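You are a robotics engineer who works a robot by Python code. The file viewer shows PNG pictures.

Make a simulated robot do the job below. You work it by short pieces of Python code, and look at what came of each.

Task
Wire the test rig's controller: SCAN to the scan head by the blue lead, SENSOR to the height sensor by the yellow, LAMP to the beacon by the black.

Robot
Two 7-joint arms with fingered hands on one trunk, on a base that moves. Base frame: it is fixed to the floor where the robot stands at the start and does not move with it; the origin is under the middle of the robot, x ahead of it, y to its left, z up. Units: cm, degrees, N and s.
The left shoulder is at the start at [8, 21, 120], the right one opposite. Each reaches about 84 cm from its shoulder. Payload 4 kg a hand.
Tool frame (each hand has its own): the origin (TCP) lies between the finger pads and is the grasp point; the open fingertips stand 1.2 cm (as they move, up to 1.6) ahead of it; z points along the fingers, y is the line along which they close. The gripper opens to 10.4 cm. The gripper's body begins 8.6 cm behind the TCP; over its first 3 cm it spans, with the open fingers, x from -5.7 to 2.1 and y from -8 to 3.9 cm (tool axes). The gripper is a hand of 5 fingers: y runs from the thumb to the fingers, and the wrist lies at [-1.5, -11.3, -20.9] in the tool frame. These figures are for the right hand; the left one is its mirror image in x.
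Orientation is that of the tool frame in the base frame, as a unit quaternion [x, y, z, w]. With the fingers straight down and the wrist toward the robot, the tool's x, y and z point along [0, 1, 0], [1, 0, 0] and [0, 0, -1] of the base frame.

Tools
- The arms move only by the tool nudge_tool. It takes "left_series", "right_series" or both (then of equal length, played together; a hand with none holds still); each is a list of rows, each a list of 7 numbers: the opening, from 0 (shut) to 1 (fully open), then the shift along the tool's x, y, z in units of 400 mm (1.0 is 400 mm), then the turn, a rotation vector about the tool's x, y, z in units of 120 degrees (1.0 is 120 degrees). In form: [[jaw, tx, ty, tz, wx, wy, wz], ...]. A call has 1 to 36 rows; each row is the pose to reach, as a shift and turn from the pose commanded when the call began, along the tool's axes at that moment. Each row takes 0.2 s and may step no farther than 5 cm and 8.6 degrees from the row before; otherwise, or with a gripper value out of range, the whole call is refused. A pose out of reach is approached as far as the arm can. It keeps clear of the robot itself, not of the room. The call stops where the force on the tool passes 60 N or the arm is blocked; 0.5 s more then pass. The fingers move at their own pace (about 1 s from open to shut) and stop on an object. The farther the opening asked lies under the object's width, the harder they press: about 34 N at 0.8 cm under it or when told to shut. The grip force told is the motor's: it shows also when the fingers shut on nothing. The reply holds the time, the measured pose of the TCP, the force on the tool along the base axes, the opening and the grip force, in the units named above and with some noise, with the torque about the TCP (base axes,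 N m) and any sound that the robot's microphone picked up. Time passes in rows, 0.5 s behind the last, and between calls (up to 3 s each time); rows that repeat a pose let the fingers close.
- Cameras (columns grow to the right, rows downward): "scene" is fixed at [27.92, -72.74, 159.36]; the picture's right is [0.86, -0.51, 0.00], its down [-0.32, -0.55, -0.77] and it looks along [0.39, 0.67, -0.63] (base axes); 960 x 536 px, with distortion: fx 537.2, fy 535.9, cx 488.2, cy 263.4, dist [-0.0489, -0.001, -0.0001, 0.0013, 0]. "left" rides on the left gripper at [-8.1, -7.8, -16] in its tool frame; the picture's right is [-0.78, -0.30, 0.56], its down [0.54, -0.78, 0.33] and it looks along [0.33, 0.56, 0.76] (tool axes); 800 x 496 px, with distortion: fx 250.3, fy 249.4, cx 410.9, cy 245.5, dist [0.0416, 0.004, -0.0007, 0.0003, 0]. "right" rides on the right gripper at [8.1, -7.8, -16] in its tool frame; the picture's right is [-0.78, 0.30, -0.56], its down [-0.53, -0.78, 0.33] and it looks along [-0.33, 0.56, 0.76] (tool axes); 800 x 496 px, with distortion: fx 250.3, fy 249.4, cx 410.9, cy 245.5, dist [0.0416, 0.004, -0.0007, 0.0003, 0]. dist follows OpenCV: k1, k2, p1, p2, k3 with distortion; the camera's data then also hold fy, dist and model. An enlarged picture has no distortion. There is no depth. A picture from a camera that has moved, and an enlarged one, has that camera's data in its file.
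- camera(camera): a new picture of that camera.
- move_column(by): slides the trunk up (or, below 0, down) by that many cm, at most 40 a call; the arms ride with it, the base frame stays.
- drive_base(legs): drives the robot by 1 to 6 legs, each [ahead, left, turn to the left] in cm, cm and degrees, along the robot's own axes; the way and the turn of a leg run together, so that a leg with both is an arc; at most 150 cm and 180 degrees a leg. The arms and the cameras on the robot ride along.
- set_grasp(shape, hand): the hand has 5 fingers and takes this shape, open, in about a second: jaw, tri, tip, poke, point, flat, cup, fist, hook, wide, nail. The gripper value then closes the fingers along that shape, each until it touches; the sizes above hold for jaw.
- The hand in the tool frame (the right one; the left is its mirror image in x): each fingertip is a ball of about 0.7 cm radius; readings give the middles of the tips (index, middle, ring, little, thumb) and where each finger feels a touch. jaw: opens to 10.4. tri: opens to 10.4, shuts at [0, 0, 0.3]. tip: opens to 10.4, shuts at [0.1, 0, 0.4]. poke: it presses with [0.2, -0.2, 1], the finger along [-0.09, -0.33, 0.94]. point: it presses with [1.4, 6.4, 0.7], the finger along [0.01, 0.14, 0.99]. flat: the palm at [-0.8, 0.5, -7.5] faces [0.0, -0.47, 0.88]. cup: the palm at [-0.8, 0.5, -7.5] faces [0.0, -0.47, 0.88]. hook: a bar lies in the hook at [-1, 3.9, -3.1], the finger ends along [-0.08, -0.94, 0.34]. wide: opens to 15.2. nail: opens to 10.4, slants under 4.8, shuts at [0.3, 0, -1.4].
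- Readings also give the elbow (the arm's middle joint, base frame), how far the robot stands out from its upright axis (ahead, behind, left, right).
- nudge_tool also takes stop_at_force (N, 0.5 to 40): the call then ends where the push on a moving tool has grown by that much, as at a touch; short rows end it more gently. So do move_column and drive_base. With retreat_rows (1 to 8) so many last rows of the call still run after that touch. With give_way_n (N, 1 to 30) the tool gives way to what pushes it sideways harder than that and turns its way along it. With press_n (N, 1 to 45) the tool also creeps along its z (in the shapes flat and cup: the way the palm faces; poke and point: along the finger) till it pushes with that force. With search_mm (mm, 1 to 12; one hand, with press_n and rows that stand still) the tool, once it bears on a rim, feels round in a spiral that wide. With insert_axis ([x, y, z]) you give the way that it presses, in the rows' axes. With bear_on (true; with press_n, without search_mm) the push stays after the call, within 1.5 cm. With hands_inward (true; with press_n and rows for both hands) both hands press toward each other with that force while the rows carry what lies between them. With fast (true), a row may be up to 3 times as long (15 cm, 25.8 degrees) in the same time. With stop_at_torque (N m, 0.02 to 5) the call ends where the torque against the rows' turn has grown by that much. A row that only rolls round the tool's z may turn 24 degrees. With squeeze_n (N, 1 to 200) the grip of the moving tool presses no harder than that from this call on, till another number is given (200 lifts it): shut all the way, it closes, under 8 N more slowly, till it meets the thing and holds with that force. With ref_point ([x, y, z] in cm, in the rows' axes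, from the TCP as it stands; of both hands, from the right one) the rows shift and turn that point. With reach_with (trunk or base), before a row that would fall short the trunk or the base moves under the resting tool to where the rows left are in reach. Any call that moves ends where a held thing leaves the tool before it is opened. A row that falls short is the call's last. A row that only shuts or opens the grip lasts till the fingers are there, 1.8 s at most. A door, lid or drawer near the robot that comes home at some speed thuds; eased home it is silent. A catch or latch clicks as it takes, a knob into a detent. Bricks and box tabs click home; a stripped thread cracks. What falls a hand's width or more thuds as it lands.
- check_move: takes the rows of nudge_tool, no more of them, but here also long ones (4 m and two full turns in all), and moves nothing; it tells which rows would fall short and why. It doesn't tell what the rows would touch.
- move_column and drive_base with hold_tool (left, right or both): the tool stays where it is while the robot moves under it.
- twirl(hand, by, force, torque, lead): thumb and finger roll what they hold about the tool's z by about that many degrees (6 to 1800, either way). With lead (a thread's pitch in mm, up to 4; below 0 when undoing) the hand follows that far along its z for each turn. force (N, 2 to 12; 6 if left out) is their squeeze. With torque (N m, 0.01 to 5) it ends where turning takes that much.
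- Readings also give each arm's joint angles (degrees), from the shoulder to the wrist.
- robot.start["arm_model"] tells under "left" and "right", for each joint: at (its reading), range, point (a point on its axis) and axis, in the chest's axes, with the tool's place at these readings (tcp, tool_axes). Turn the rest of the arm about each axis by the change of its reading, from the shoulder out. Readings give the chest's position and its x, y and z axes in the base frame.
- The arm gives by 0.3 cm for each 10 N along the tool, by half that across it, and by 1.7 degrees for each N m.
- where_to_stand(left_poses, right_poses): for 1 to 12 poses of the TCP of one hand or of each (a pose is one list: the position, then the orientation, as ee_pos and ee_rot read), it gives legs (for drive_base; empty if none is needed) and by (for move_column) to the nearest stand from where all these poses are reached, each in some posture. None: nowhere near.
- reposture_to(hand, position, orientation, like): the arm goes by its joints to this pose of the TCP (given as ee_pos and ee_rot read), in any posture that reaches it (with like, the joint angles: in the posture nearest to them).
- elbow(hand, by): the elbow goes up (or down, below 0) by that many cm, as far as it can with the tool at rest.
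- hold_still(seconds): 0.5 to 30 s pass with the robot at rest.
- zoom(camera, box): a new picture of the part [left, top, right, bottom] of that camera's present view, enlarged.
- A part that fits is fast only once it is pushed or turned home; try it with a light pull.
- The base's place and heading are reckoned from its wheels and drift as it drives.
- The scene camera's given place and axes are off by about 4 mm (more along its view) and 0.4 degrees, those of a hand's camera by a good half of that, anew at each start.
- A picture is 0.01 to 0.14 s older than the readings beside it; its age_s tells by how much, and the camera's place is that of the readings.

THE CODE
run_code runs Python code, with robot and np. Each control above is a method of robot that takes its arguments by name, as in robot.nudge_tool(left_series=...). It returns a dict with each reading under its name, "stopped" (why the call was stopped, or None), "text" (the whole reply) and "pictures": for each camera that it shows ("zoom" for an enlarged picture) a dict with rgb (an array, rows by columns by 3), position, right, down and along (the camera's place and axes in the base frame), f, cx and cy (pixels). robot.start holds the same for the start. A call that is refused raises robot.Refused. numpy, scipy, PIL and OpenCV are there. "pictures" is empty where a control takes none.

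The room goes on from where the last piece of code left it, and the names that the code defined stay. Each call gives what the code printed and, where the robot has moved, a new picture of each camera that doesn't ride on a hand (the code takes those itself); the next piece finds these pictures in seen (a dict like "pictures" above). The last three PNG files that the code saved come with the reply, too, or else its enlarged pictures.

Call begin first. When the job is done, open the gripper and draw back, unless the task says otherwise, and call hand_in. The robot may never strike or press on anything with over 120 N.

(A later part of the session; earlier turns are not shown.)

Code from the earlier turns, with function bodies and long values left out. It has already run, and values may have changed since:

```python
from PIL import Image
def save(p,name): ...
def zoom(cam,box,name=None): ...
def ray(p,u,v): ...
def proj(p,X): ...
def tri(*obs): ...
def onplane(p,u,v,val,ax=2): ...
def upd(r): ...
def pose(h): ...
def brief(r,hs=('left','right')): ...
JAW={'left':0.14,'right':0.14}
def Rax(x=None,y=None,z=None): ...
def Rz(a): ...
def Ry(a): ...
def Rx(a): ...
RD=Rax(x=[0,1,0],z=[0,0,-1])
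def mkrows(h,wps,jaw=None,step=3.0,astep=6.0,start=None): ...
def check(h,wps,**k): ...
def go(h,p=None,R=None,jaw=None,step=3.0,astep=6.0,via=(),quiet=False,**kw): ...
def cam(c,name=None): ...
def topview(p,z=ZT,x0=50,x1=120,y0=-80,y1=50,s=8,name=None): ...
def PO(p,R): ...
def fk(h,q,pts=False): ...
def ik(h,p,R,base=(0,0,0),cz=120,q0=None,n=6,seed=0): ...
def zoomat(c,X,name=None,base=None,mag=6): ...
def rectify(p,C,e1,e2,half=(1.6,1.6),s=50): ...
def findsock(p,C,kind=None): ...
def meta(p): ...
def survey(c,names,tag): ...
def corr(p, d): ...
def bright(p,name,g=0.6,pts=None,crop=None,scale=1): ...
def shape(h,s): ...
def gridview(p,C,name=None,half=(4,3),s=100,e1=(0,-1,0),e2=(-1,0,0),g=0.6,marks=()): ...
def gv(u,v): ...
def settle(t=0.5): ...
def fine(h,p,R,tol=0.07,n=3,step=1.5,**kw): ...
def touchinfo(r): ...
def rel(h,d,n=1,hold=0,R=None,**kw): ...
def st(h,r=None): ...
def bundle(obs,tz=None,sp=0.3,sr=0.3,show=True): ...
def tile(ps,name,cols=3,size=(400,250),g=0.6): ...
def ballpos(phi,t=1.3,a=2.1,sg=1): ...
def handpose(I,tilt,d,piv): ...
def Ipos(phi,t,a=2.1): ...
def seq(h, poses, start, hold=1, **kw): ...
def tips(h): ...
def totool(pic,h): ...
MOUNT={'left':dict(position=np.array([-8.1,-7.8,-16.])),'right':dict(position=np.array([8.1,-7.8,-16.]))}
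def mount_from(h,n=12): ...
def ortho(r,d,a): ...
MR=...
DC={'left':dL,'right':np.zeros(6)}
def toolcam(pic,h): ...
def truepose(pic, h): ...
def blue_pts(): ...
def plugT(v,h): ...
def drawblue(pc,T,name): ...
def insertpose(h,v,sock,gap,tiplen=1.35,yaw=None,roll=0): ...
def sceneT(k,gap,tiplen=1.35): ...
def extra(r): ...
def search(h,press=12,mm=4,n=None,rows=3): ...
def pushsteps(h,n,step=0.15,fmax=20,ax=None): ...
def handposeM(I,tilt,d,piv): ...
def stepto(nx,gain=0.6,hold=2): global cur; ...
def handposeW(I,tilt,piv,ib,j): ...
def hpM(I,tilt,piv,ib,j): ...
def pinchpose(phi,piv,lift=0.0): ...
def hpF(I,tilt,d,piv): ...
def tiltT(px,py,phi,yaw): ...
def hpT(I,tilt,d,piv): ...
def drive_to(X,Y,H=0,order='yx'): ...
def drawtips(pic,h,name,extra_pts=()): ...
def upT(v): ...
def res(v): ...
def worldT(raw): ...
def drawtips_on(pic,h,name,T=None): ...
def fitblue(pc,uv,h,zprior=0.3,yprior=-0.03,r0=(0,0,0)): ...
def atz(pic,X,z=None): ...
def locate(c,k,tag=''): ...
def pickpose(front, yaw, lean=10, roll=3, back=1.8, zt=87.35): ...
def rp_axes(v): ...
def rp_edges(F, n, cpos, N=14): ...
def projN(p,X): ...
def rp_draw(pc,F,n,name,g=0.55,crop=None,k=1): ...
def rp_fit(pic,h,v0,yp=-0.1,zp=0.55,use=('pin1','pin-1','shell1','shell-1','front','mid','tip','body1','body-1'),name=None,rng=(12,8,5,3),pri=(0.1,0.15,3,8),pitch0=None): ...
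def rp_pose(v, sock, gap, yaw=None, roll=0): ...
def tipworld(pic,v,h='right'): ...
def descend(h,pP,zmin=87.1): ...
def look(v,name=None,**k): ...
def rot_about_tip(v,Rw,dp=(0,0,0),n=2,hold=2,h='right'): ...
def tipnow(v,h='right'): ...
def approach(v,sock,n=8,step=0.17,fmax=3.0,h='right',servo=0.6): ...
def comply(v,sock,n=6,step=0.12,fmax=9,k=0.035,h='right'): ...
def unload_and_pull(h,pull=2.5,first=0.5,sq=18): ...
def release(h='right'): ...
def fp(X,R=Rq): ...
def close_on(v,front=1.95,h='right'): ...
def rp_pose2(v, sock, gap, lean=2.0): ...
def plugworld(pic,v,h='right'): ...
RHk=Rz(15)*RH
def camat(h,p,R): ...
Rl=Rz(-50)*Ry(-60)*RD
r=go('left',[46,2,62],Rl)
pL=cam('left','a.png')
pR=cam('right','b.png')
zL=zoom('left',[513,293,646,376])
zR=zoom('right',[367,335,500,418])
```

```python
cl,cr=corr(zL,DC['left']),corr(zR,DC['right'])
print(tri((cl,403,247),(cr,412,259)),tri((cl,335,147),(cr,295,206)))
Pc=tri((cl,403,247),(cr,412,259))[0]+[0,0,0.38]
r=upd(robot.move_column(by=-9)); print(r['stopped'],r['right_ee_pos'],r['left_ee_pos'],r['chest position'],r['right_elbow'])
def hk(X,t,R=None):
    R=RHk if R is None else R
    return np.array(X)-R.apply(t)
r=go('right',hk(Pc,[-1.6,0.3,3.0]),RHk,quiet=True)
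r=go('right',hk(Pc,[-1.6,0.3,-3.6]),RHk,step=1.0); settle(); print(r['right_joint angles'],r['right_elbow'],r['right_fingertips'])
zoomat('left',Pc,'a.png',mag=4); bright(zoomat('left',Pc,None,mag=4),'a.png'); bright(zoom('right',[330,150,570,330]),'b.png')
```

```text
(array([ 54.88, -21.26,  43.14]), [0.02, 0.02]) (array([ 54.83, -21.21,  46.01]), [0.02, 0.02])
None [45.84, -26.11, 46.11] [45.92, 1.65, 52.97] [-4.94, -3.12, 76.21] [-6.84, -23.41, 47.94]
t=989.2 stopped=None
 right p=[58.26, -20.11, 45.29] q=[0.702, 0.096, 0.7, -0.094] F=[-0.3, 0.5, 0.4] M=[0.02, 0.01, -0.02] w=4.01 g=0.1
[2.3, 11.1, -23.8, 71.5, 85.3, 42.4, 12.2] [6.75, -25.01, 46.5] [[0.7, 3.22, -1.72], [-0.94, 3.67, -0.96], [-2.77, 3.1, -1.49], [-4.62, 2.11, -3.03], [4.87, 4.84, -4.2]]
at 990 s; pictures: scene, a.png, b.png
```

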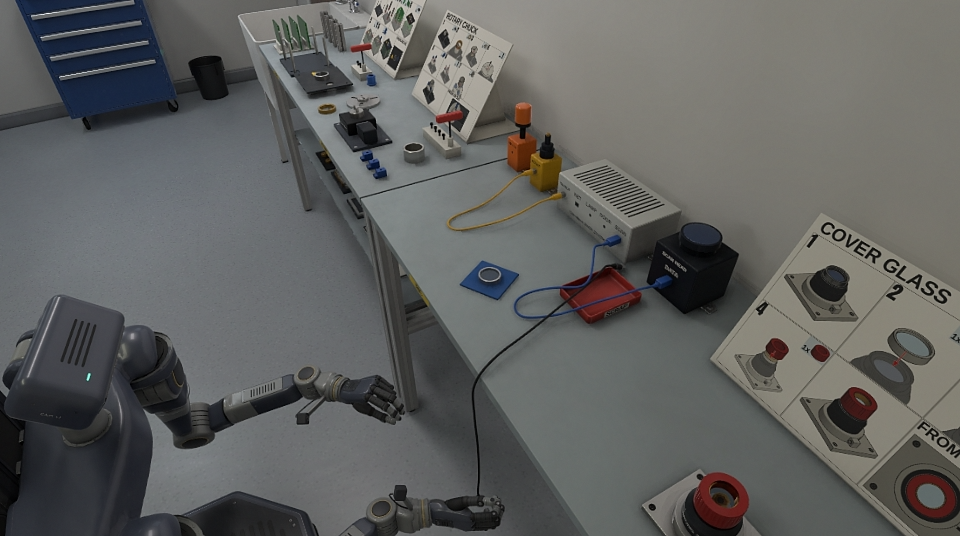

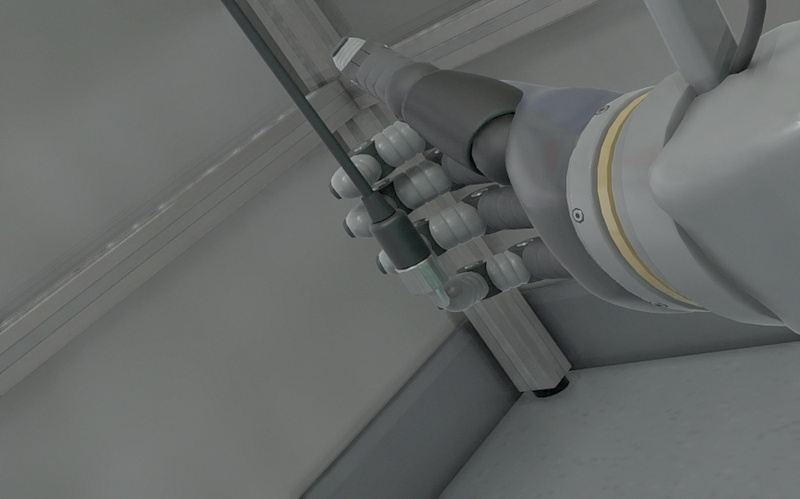

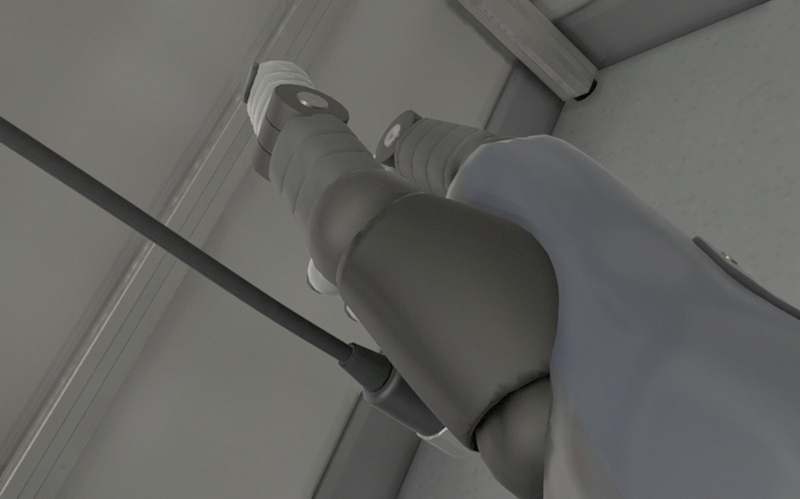

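```python
r=go('right',hk(Pc,[-1.6,3.3,-3.8]),RHk,step=0.4,quiet=True); r=settle(); st('right',r)
T=[]
def lv(): 
    z=zoomat('left',pose('right')[0]+pose('right')[1].apply([-1,2,-4]),None,mag=5); return (255*(np.asarray(z['rgb'])/255.)**0.5).astype(np.uint8)[:,80:680]
T.append(lv())
for j in (0.8,0.6,0.45):
    JAW['right']=j; r=rel('right',[0,0,0],hold=2,squeeze_n=15); st('right',r); print(r['right_fingertips'])
    T.append(lv())
Image.fromarray(np.vstack([np.hstack(T[:2]),np.hstack(T[2:])])).save('a.png')
bright(zoom('right',[330,150,570,330]),'b.png')
```

```text
p [57.58, -16.83, 45.21] F [-0.23, 0.01, -0.01] w 4.01 g 0.1 []
p [57.59, -16.83, 45.21] F [-0.14, 0.05, -0.1] w 3.18 g 0.0 []
[[0.76, 2.28, -2.2], [-0.99, 2.46, -1.67], [-2.82, 1.99, -2.22], [-4.48, 1.34, -3.46], [4.89, 4.9, -4.21]]
p [57.59, -16.83, 45.21] F [0.06, -0.01, 0.04] w 2.39 g 0.1 []
[[0.79, 1.43, -2.96], [-1.08, 1.56, -2.48], [-2.68, 1.25, -2.83], [-4.36, 0.57, -4.23], [4.83, 4.79, -4.15]]
p [57.59, -16.83, 45.21] F [-0.12, 0.36, -0.12] w 1.82 g 0.2 ['stopped in row 3 (right hand): the held thing left the tool; the commanded pose is now the measured one']
[[0.72, 1.08, -3.51], [-1.01, 1.12, -3.06], [-2.63, 0.68, -3.51], [-4.5, 0.33, -4.79], [4.95, 4.78, -4.24]]
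at 1000 s; pictures: scene, a.png, b.png
```

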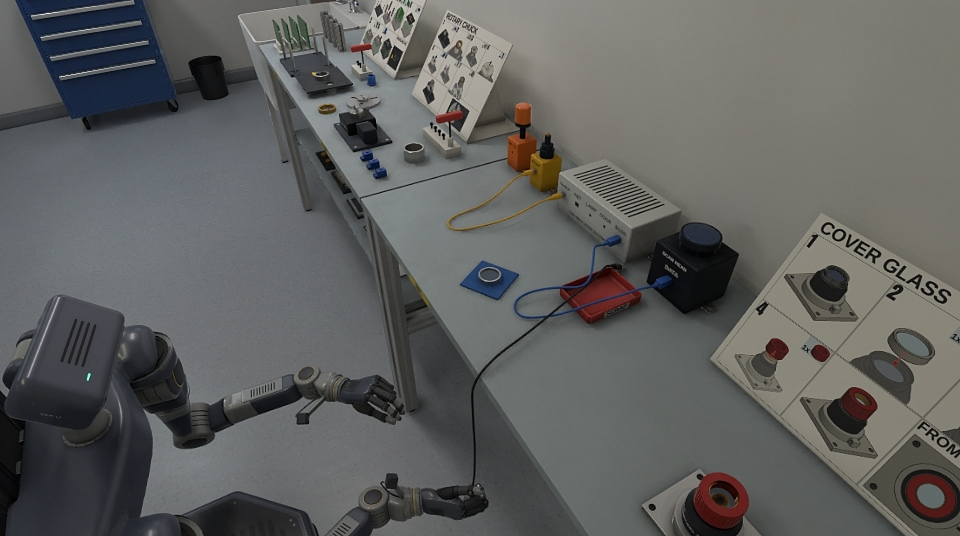

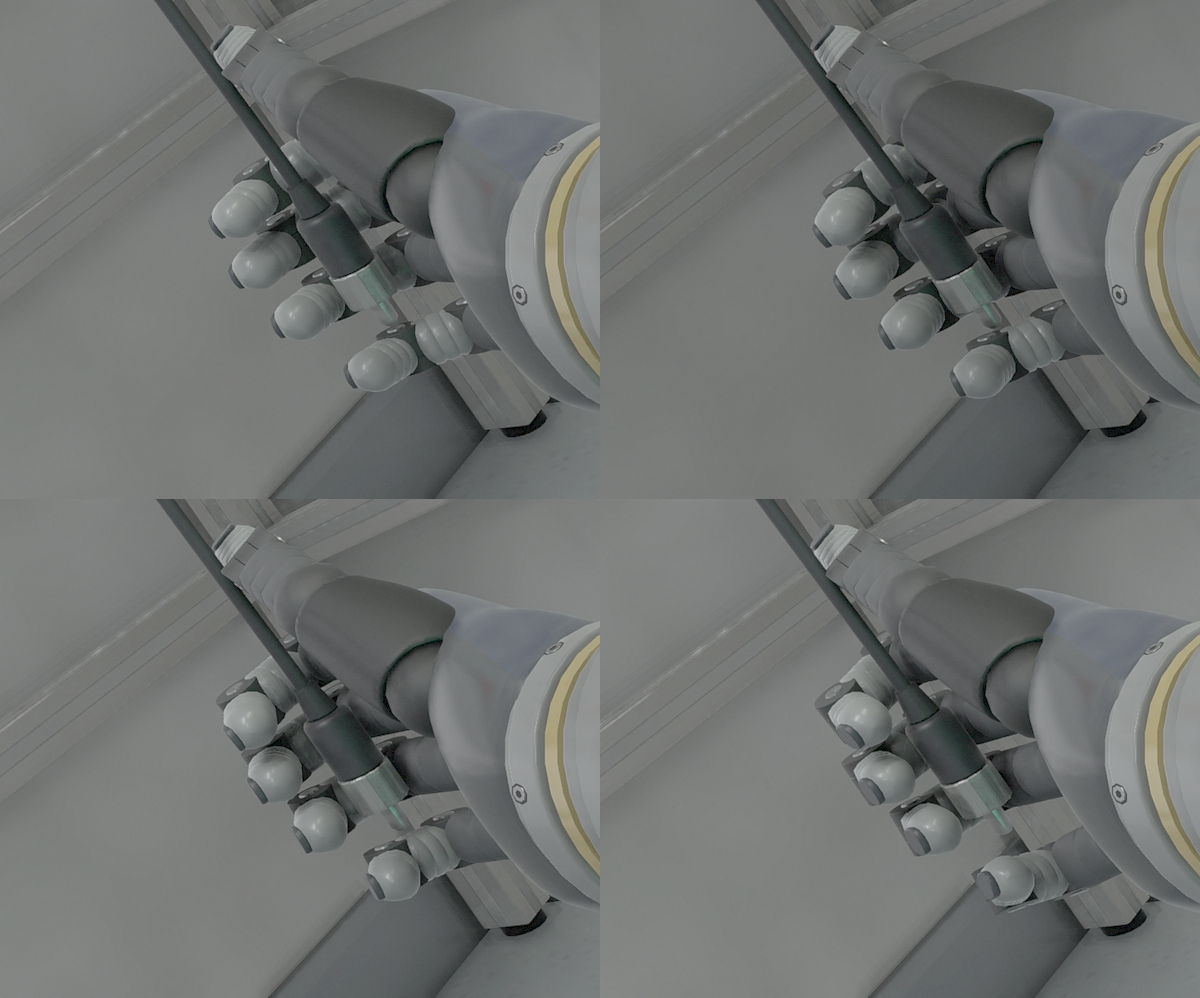

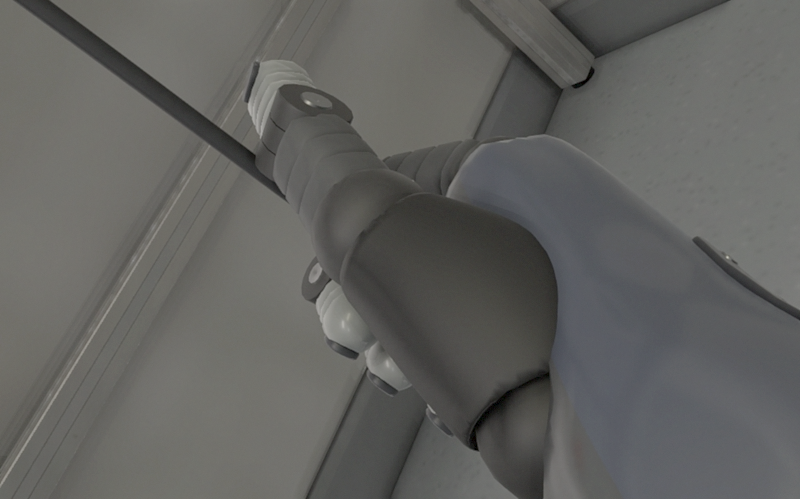

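```python
T=[]
for j in (0.25,0.0):
    JAW['right']=j; r=rel('right',[0,0,0],hold=3,squeeze_n=15); st('right',r); print(r['right_fingertips'])
    T.append(lv())
Image.fromarray(np.hstack(T)).save('a.png')
bright(zoom('right',[330,150,570,330]),'b.png')
zoom('scene',[420,450,540,520],'c.png');
```

```text
p [57.59, -16.83, 45.21] F [0.07, 0.06, -0.21] w 1.21 g 12.3 []
[[0.75, 0.55, -4.27], [-1.03, 0.69, -3.84], [-2.64, 0.34, -4.13], [-4.33, 0.32, -5.03], [3.85, 5.35, -4.37]]
p [57.59, -16.83, 45.21] F [0.26, -0.02, 0.22] w 0.77 g 15.6 []
[[0.79, 0.54, -4.8], [-1.05, 0.55, -4.64], [-2.7, 0.19, -4.73], [-4.36, 0.27, -5.28], [3.85, 5.35, -4.37]]
at 1007 s; pictures: scene, a.png, b.png, c.png
```

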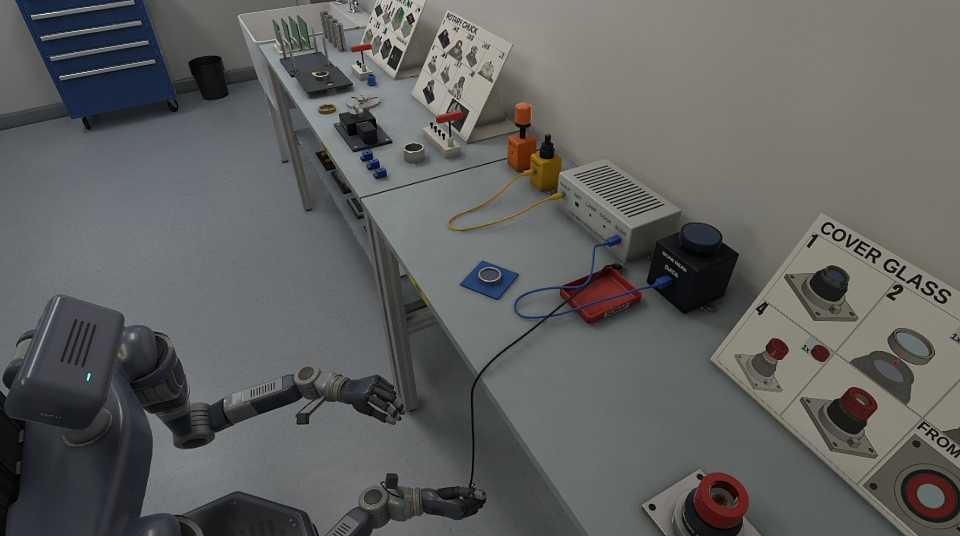

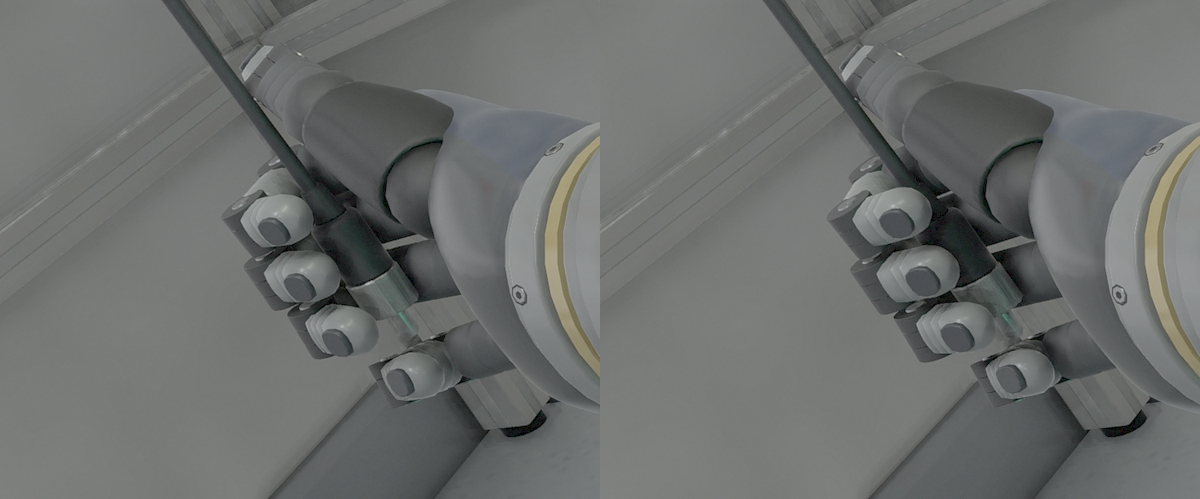

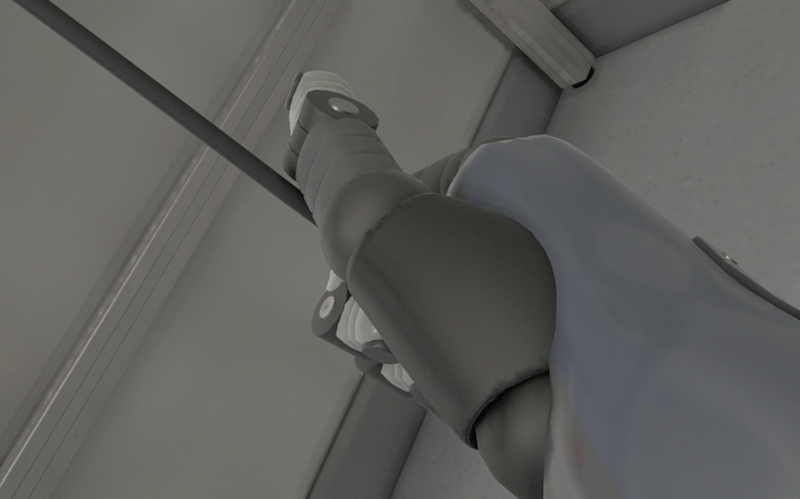

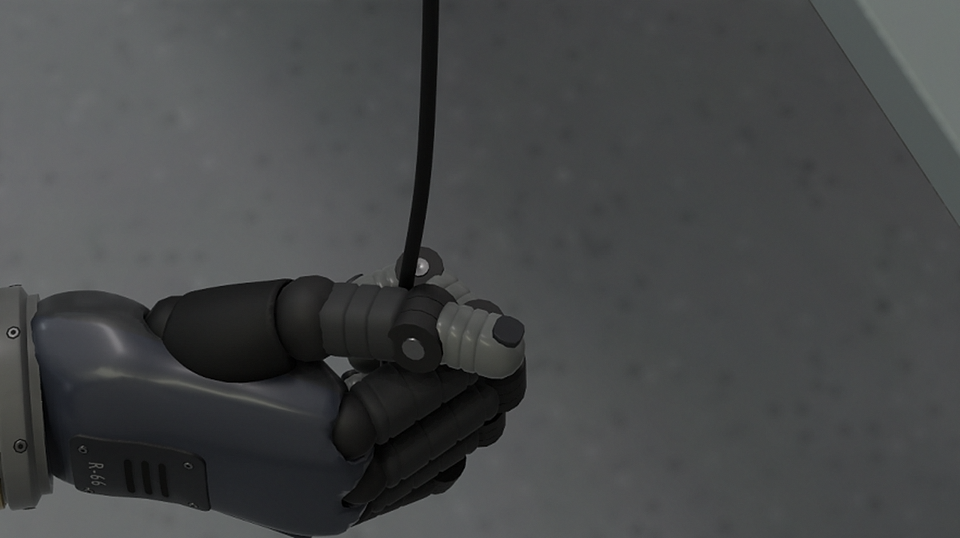

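```python
T=[]
for sq in (24,34):
    r=rel('right',[0,0,0],hold=4,squeeze_n=sq); st('right',r); print(r['right_fingertips'])
    T.append(lv())
Image.fromarray(np.hstack(T)).save('a.png')
```

```text
p [57.59, -16.83, 45.21] F [0.03, 0.08, 0.0] w 0.26 g 24.0 ['right_touch: [[0.94, 2.08, -5.18], [-1.02, 1.01, -5.2], [-2.91, 2.32, -5.42], -, -]']
[[0.68, 0.52, -5.75], [-1.02, 0.42, -5.58], [-2.73, 0.21, -5.65], [-4.42, 0.21, -5.73], [3.85, 5.35, -4.37]]
p [57.59, -16.83, 45.21] F [-0.21, -0.04, -0.08] w 0.12 g 34.0 ['right_touch: [-, [-1.02, 1.67, -5.49], [-2.76, 0.16, -5.8], -, -]']
[[0.81, -0.13, -6.3], [-0.95, -0.09, -6.38], [-2.82, -0.09, -6.41], [-4.4, 0.18, -6.13], [3.85, 5.35, -4.37]]
at 1010 s; pictures: scene, a.png
```

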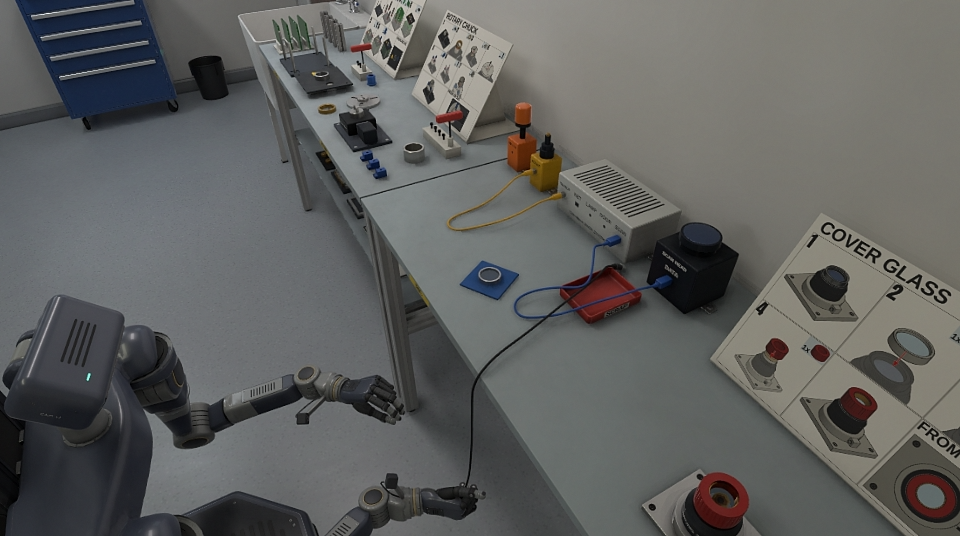

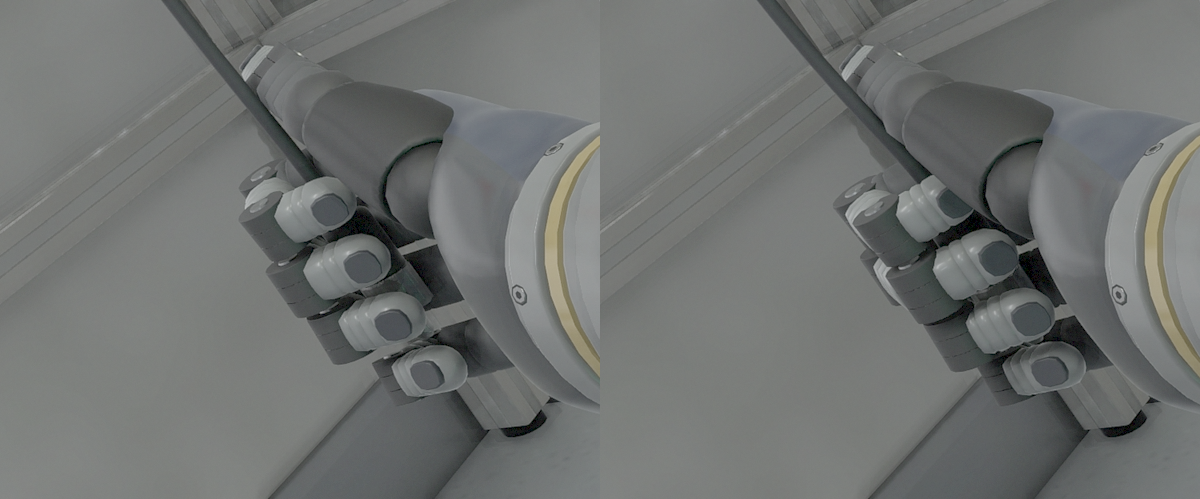

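```python
r=rel('right',[-4,0,6],n=8,hold=2); st('right',r); print(r['right_fingertips'])
Image.fromarray(lv()).save('a.png')
r=settle(3); st('right',r)
cam('left','b.png');
```

```text
p [53.8, -16.83, 51.13] F [-0.09, -0.04, -0.33] w 0.0 g 34.1 ['right_touch: [-, [-1.13, 0.03, -6.38], [-2.72, 1.0, -5.87], -, -]']
[[0.67, -0.1, -6.53], [-0.98, -0.29, -6.8], [-2.75, -0.52, -7.33], [-4.49, -0.02, -6.57], [3.85, 5.35, -4.37]]
p [53.81, -16.83, 51.13] F [0.05, 0.01, -0.24] w 0.0 g 33.7 ['right_touch: [-, [-1.13, -0.03, -6.41], [-2.73, 1.02, -5.87], -, -]']
at 1015 s; pictures: scene, a.png, b.png
```

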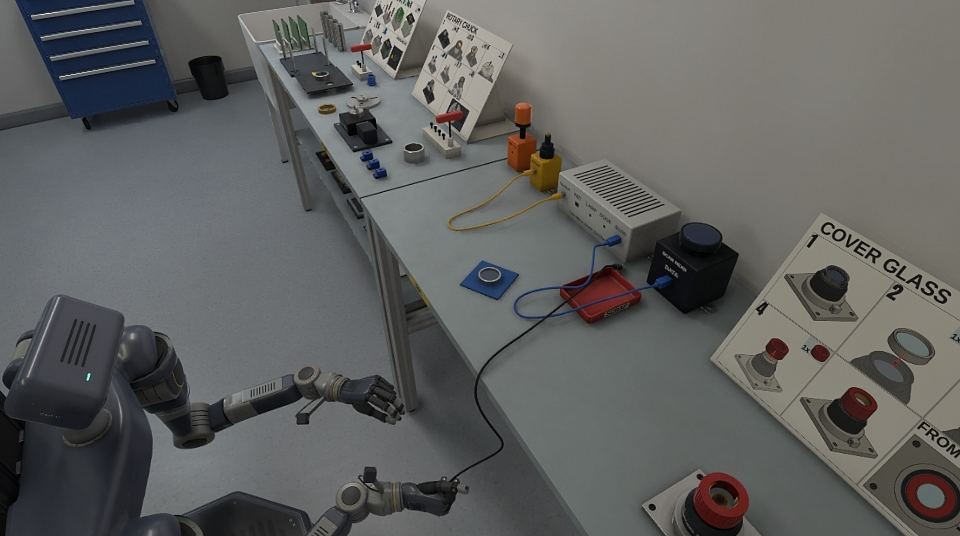

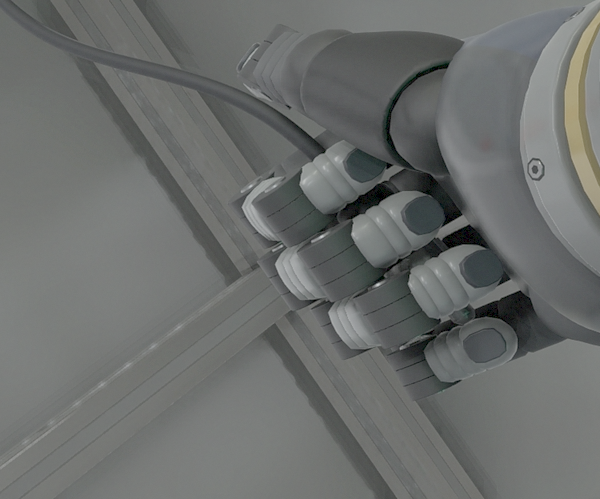

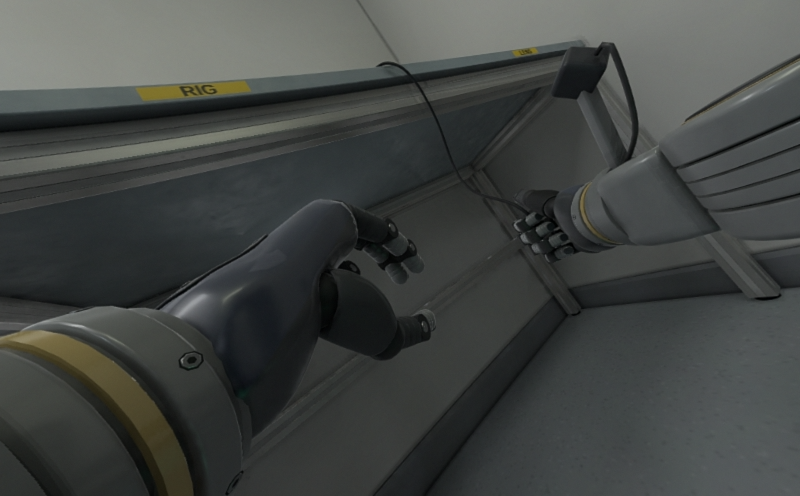

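```python
r=go('left',[33,36,74],Ry(-10)*RD); print(r['left_joint angles'],r['left_elbow'])
RPD=Ry(-80)*RD
r=go('right',[50,-22,64],RPD,step=1.5,astep=5); st('right',r); print(r['right_joint angles'],r['right_elbow'])
r=upd(robot.move_column(by=30)); print(r['stopped'],r['right_ee_pos'],r['chest position']); st('right',r)
cam('right','a.png');
```

```text
t=1019.1 stopped=None
 left p=[32.93, 36.01, 74.26] q=[0.704, 0.704, 0.062, 0.063] F=[0.0, 0.5, 1.3] M=[0.0, 0.0, -0.01] w=2.73 g=0.2
[94.5, 83.3, -40.6, 112.9, 89.6, -92.7, 15.0] [-0.12, 47.11, 71.01]
t=1023.1 stopped=None
 right p=[49.93, -22.15, 63.81] q=[0.542, 0.541, 0.456, 0.452] F=[-0.8, 0.2, -0.5] M=[0.01, -0.02, -0.02] w=0.0 g=34.5
p [49.93, -22.15, 63.81] F [-0.8, 0.2, -0.5] w 0.0 g 34.5 ['right_touch: [-, [-1.1, 0.04, -6.45], [-2.73, 0.96, -5.88], -, -]']
[0.1, -3.8, -1.7, 109.4, 5.6, 11.6, -5.8] [-1.26, -24.43, 46.4]
None [49.95, -22.0, 93.79] [-4.92, -3.07, 105.97]
p [49.95, -22.0, 93.79] F [0.5, 0.2, -0.1] w 0.0 g 34.1 ['right_touch: [-, [-1.03, 0.05, -6.43], [-2.74, 0.95, -5.9], -, -]']
at 1027 s; pictures: scene, a.png
```

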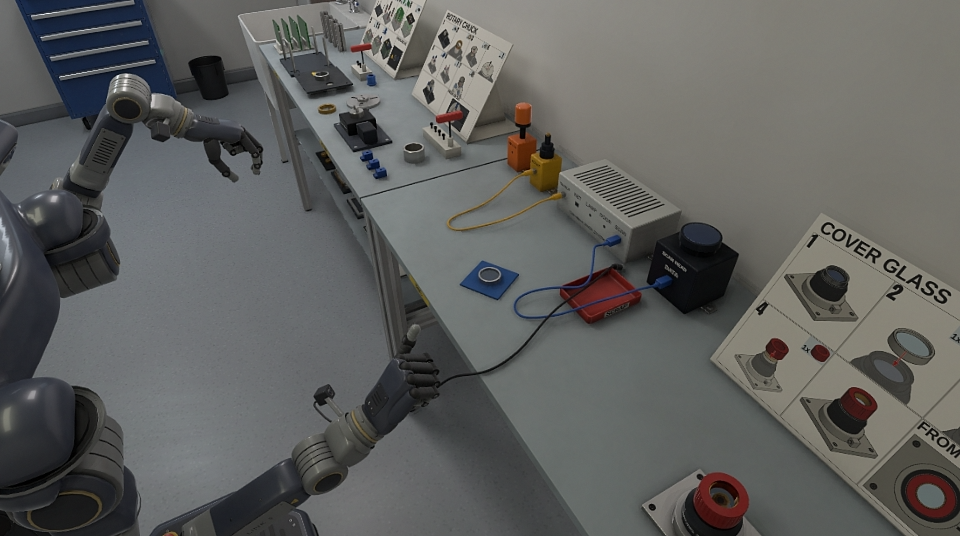

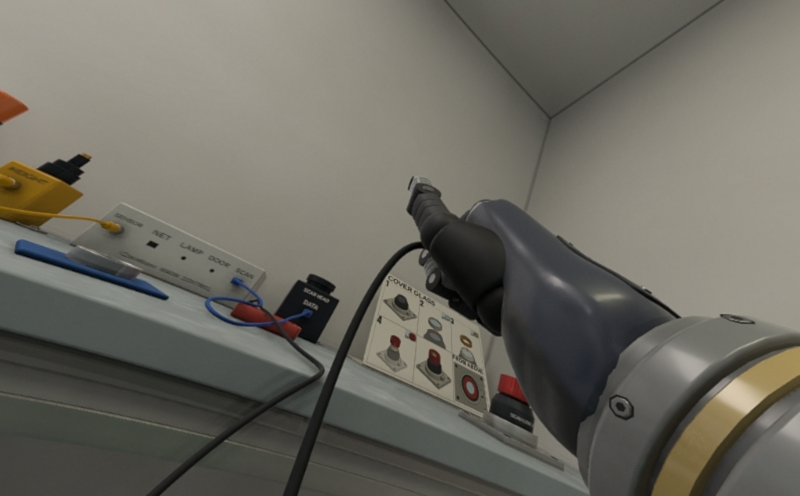

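```python
r=upd(robot.move_column(by=39)); print(r['stopped'],r['right_ee_pos'],r['chest position']); st('right',r)
zoom('scene',[440,160,760,400],'a.png')
r=go('right',[62,-21,146],RPD,step=1.5,quiet=True); st('right',r); print(r['right_joint angles'],r['right_elbow'])
r=upd(robot.drive_base(legs=[[12,4,0]])); print(r['robot x, y, heading'],r['stopped'],r['right_ee_pos'],r['left_ee_pos'])
zoom('scene',[500,200,700,340],'b.png');
```

```text
None [49.99, -21.98, 132.89] [-4.66, -3.03, 144.8]
p [49.99, -21.98, 132.89] F [0.2, 0.2, -0.3] w 0.0 g 34.1 ['right_touch: [-, [-1.07, -0.03, -6.42], [-2.73, 0.99, -5.86], -, -]']
p [61.88, -20.83, 146.02] F [0.2, -0.6, -1.1] w 0.0 g 34.2 ['right_touch: [-, [-1.13, -0.08, -6.48], [-2.74, 1.02, -5.93], -, -]']
[-18.2, 33.4, 20.7, 96.9, 22.9, -12.9, -32.3] [16.84, -18.92, 118.92]
[6.38, 0.85, -0.2] None [73.86, -16.97, 146.06] [44.8, 40.12, 143.18]
at 1040 s; pictures: scene, a.png, b.png
```

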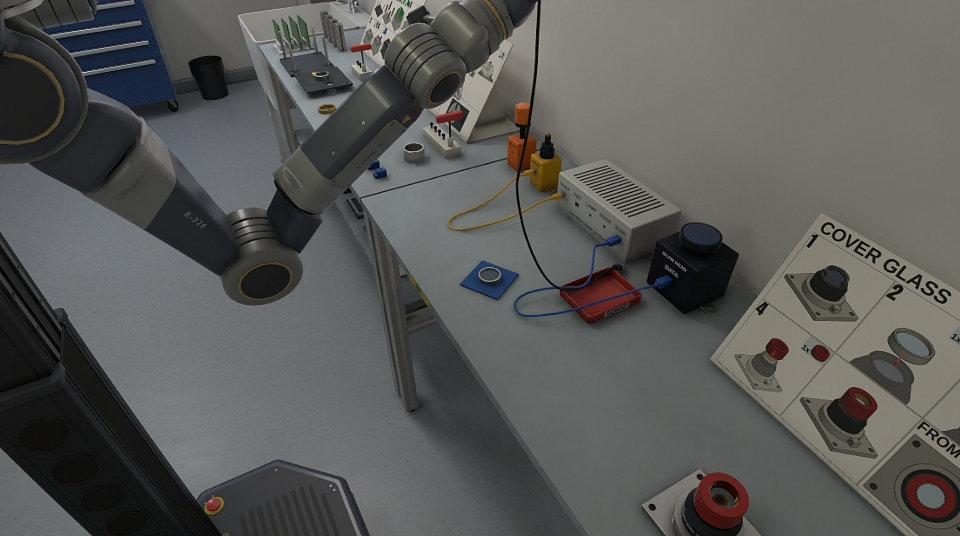

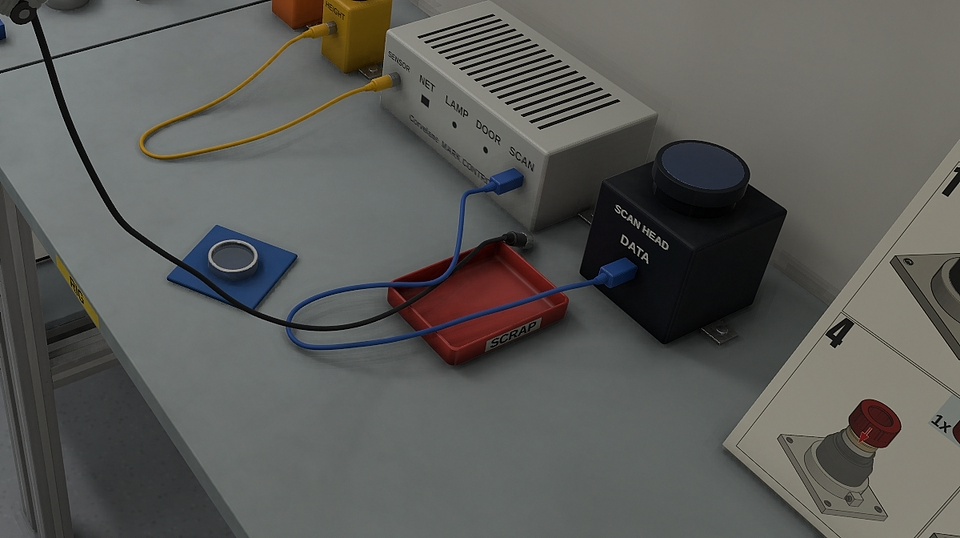

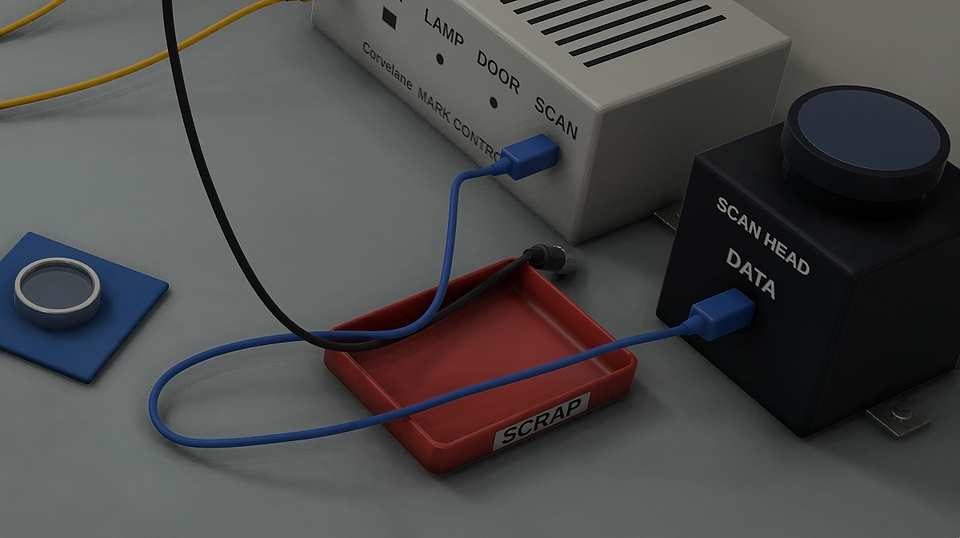

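```python
r=go('right',[73,-23,155],RPD,step=1.2,quiet=True); st('right',r)
zoom('scene',[500,200,700,340],'a.png')
r=upd(robot.drive_base(legs=[[13,0,0]],stop_at_force=6)); print(r['robot x, y, heading'],r['stopped'],r['right_ee_pos'],r['left_ee_pos'])
r=rel('right',[0,0,7],n=7,hold=1); st('right',r)
zoom('scene',[500,200,700,340],'b.png');
```

```text
p [72.91, -23.08, 155.12] F [0.4, -0.1, -0.1] w 0.0 g 34.3 ['right_touch: [-, [-1.09, -0.03, -6.27], [-2.67, 0.97, -5.88], -, -]']
[19.55, 0.36, -0.5] None [85.61, -23.06, 155.22] [57.56, 39.95, 143.29]
p [85.7, -23.12, 162.18] F [0.4, 0.2, -0.5] w 0.0 g 33.8 ['right_touch: [-, [-1.15, 0.01, -6.35], [-2.71, 1.0, -5.93], -, -]']
at 1051 s; pictures: scene, a.png, b.png
```

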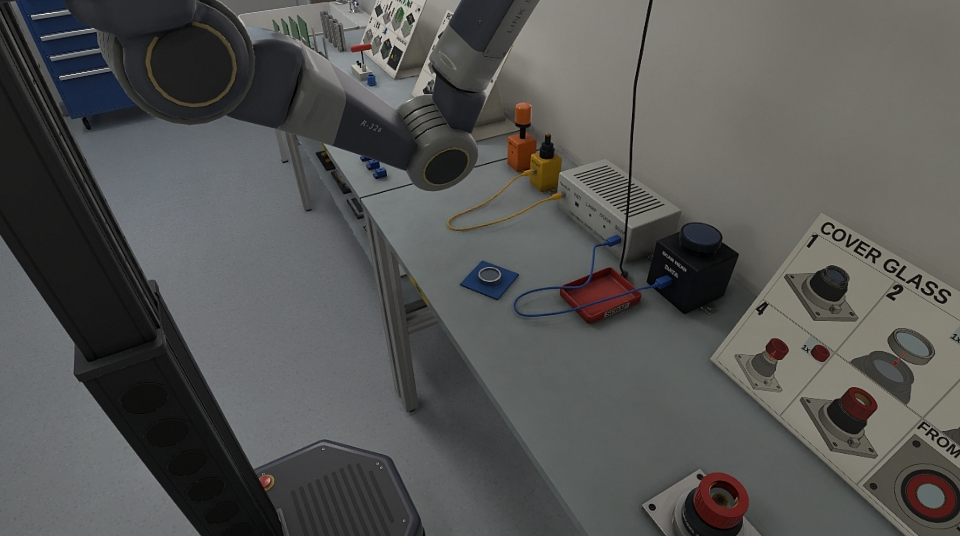

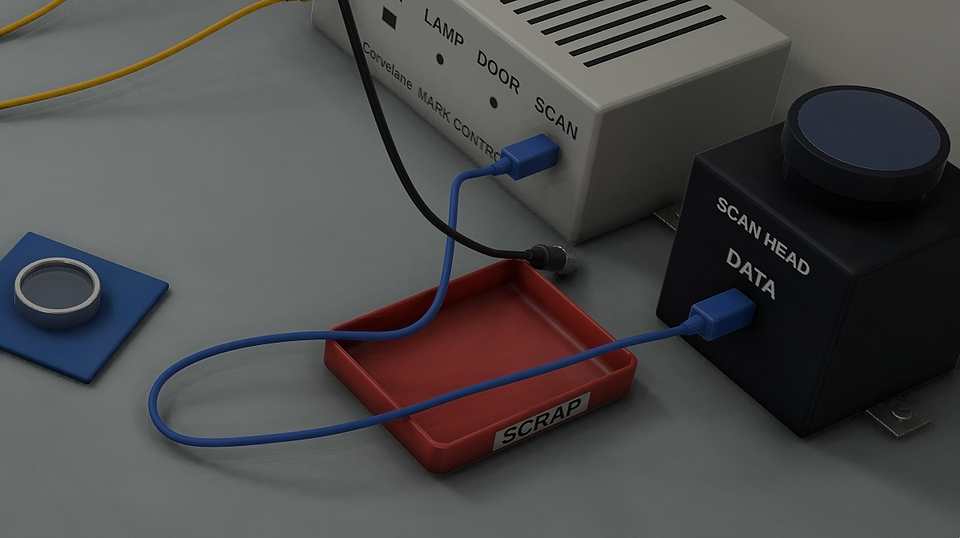

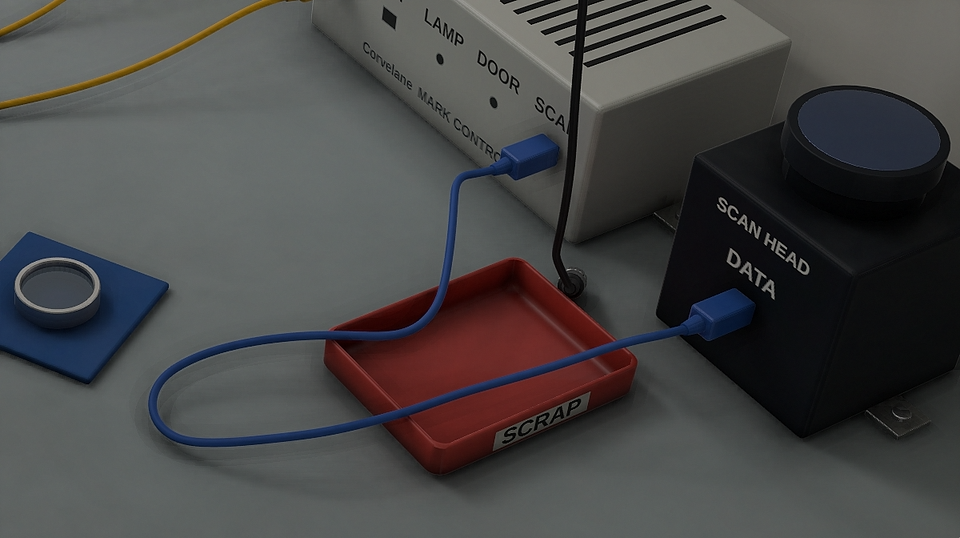

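```python
r=upd(robot.drive_base(legs=[[10.3,4,0]],stop_at_force=6)); print(r['robot x, y, heading'],r['stopped'],r['right_ee_pos'],r['left_ee_pos'])
r=go('right',[98,-19,163],RPD,step=0.6,quiet=True); st('right',r); print(r['right_joint angles'])
pR=cam('right','a.png')
zoom('scene',[500,200,700,340],'b.png')
check('right',[([98,-19,182],RPD),([95,-4,182],RPD)])
```

```text
[29.47, 4.46, -0.4] None [95.56, -19.35, 162.19] [67.57, 43.81, 143.34]
p [98.24, -19.09, 163.03] F [0.8, 0.2, -0.8] w 0.0 g 33.7 ['right_touch: [-, [-1.06, 0.0, -6.23], [-2.67, 0.98, -5.91], -, -]']
[-8.7, 62.8, 19.9, 90.6, 14.4, -37.0, -26.9]
every row is in reach
right fingertips at the last pose, as now bent (base frame): [[88.4, -3.3, 182.9], [88.0, -5.0, 182.8], [87.4, -6.7, 182.7], [87.2, -8.4, 182.7], [91.5, -0.1, 187.9]]
at 1056 s; pictures: scene, a.png, b.png
```

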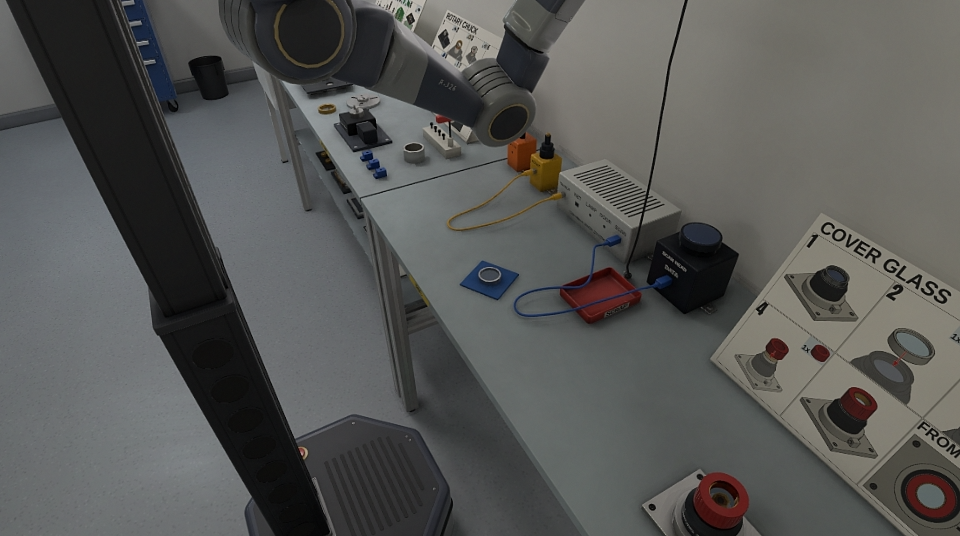

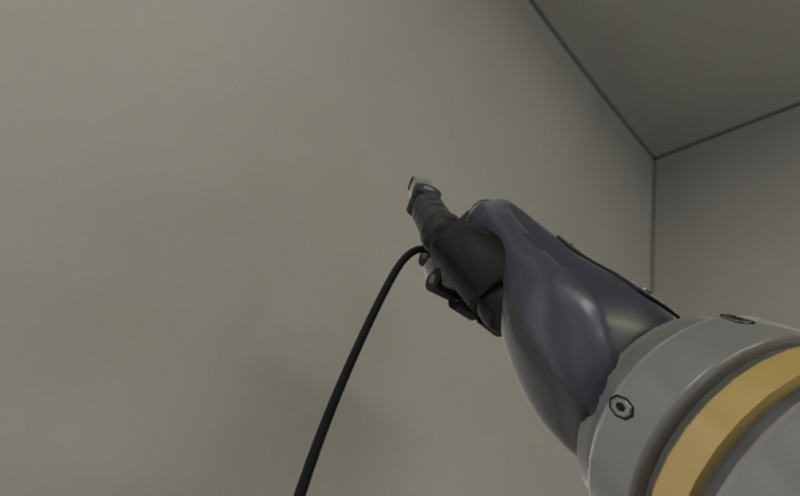

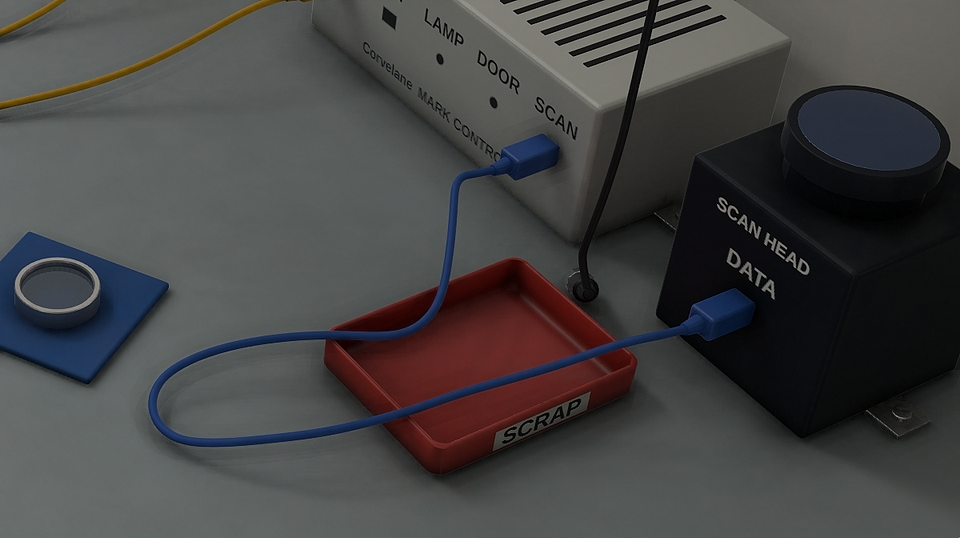

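```python
r=rel('right',[0,0,15],n=20,hold=2,stop_at_force=4); st('right',r); print(r['stopped'])
zoom('scene',[520,170,720,330],'b.png')
r=go('left',[74,40,122],Rz(-35)*Ry(-10)*RD); settle(); print(r['left_joint angles'],r['left_elbow'])
pL=cam('left','a.png')
```

```text
p [98.26, -19.03, 177.85] F [0.02, 0.02, -0.36] w 0.0 g 34.3 ['right_touch: [-, [-1.12, 0.09, -6.36], [-2.77, 0.98, -5.85], -, -]']
None
t=1065.6 stopped=None
 left p=[73.95, 39.87, 121.83] q=[0.885, 0.459, 0.038, 0.075] F=[-0.5, -0.5, 0.2] M=[0.01, 0.0, -0.01] w=2.73 g=0.1
[89.6, 52.7, -65.0, 101.7, 82.4, -79.1, -35.9] [36.4, 48.75, 125.75]
at 1066 s; pictures: scene, b.png, a.png
```

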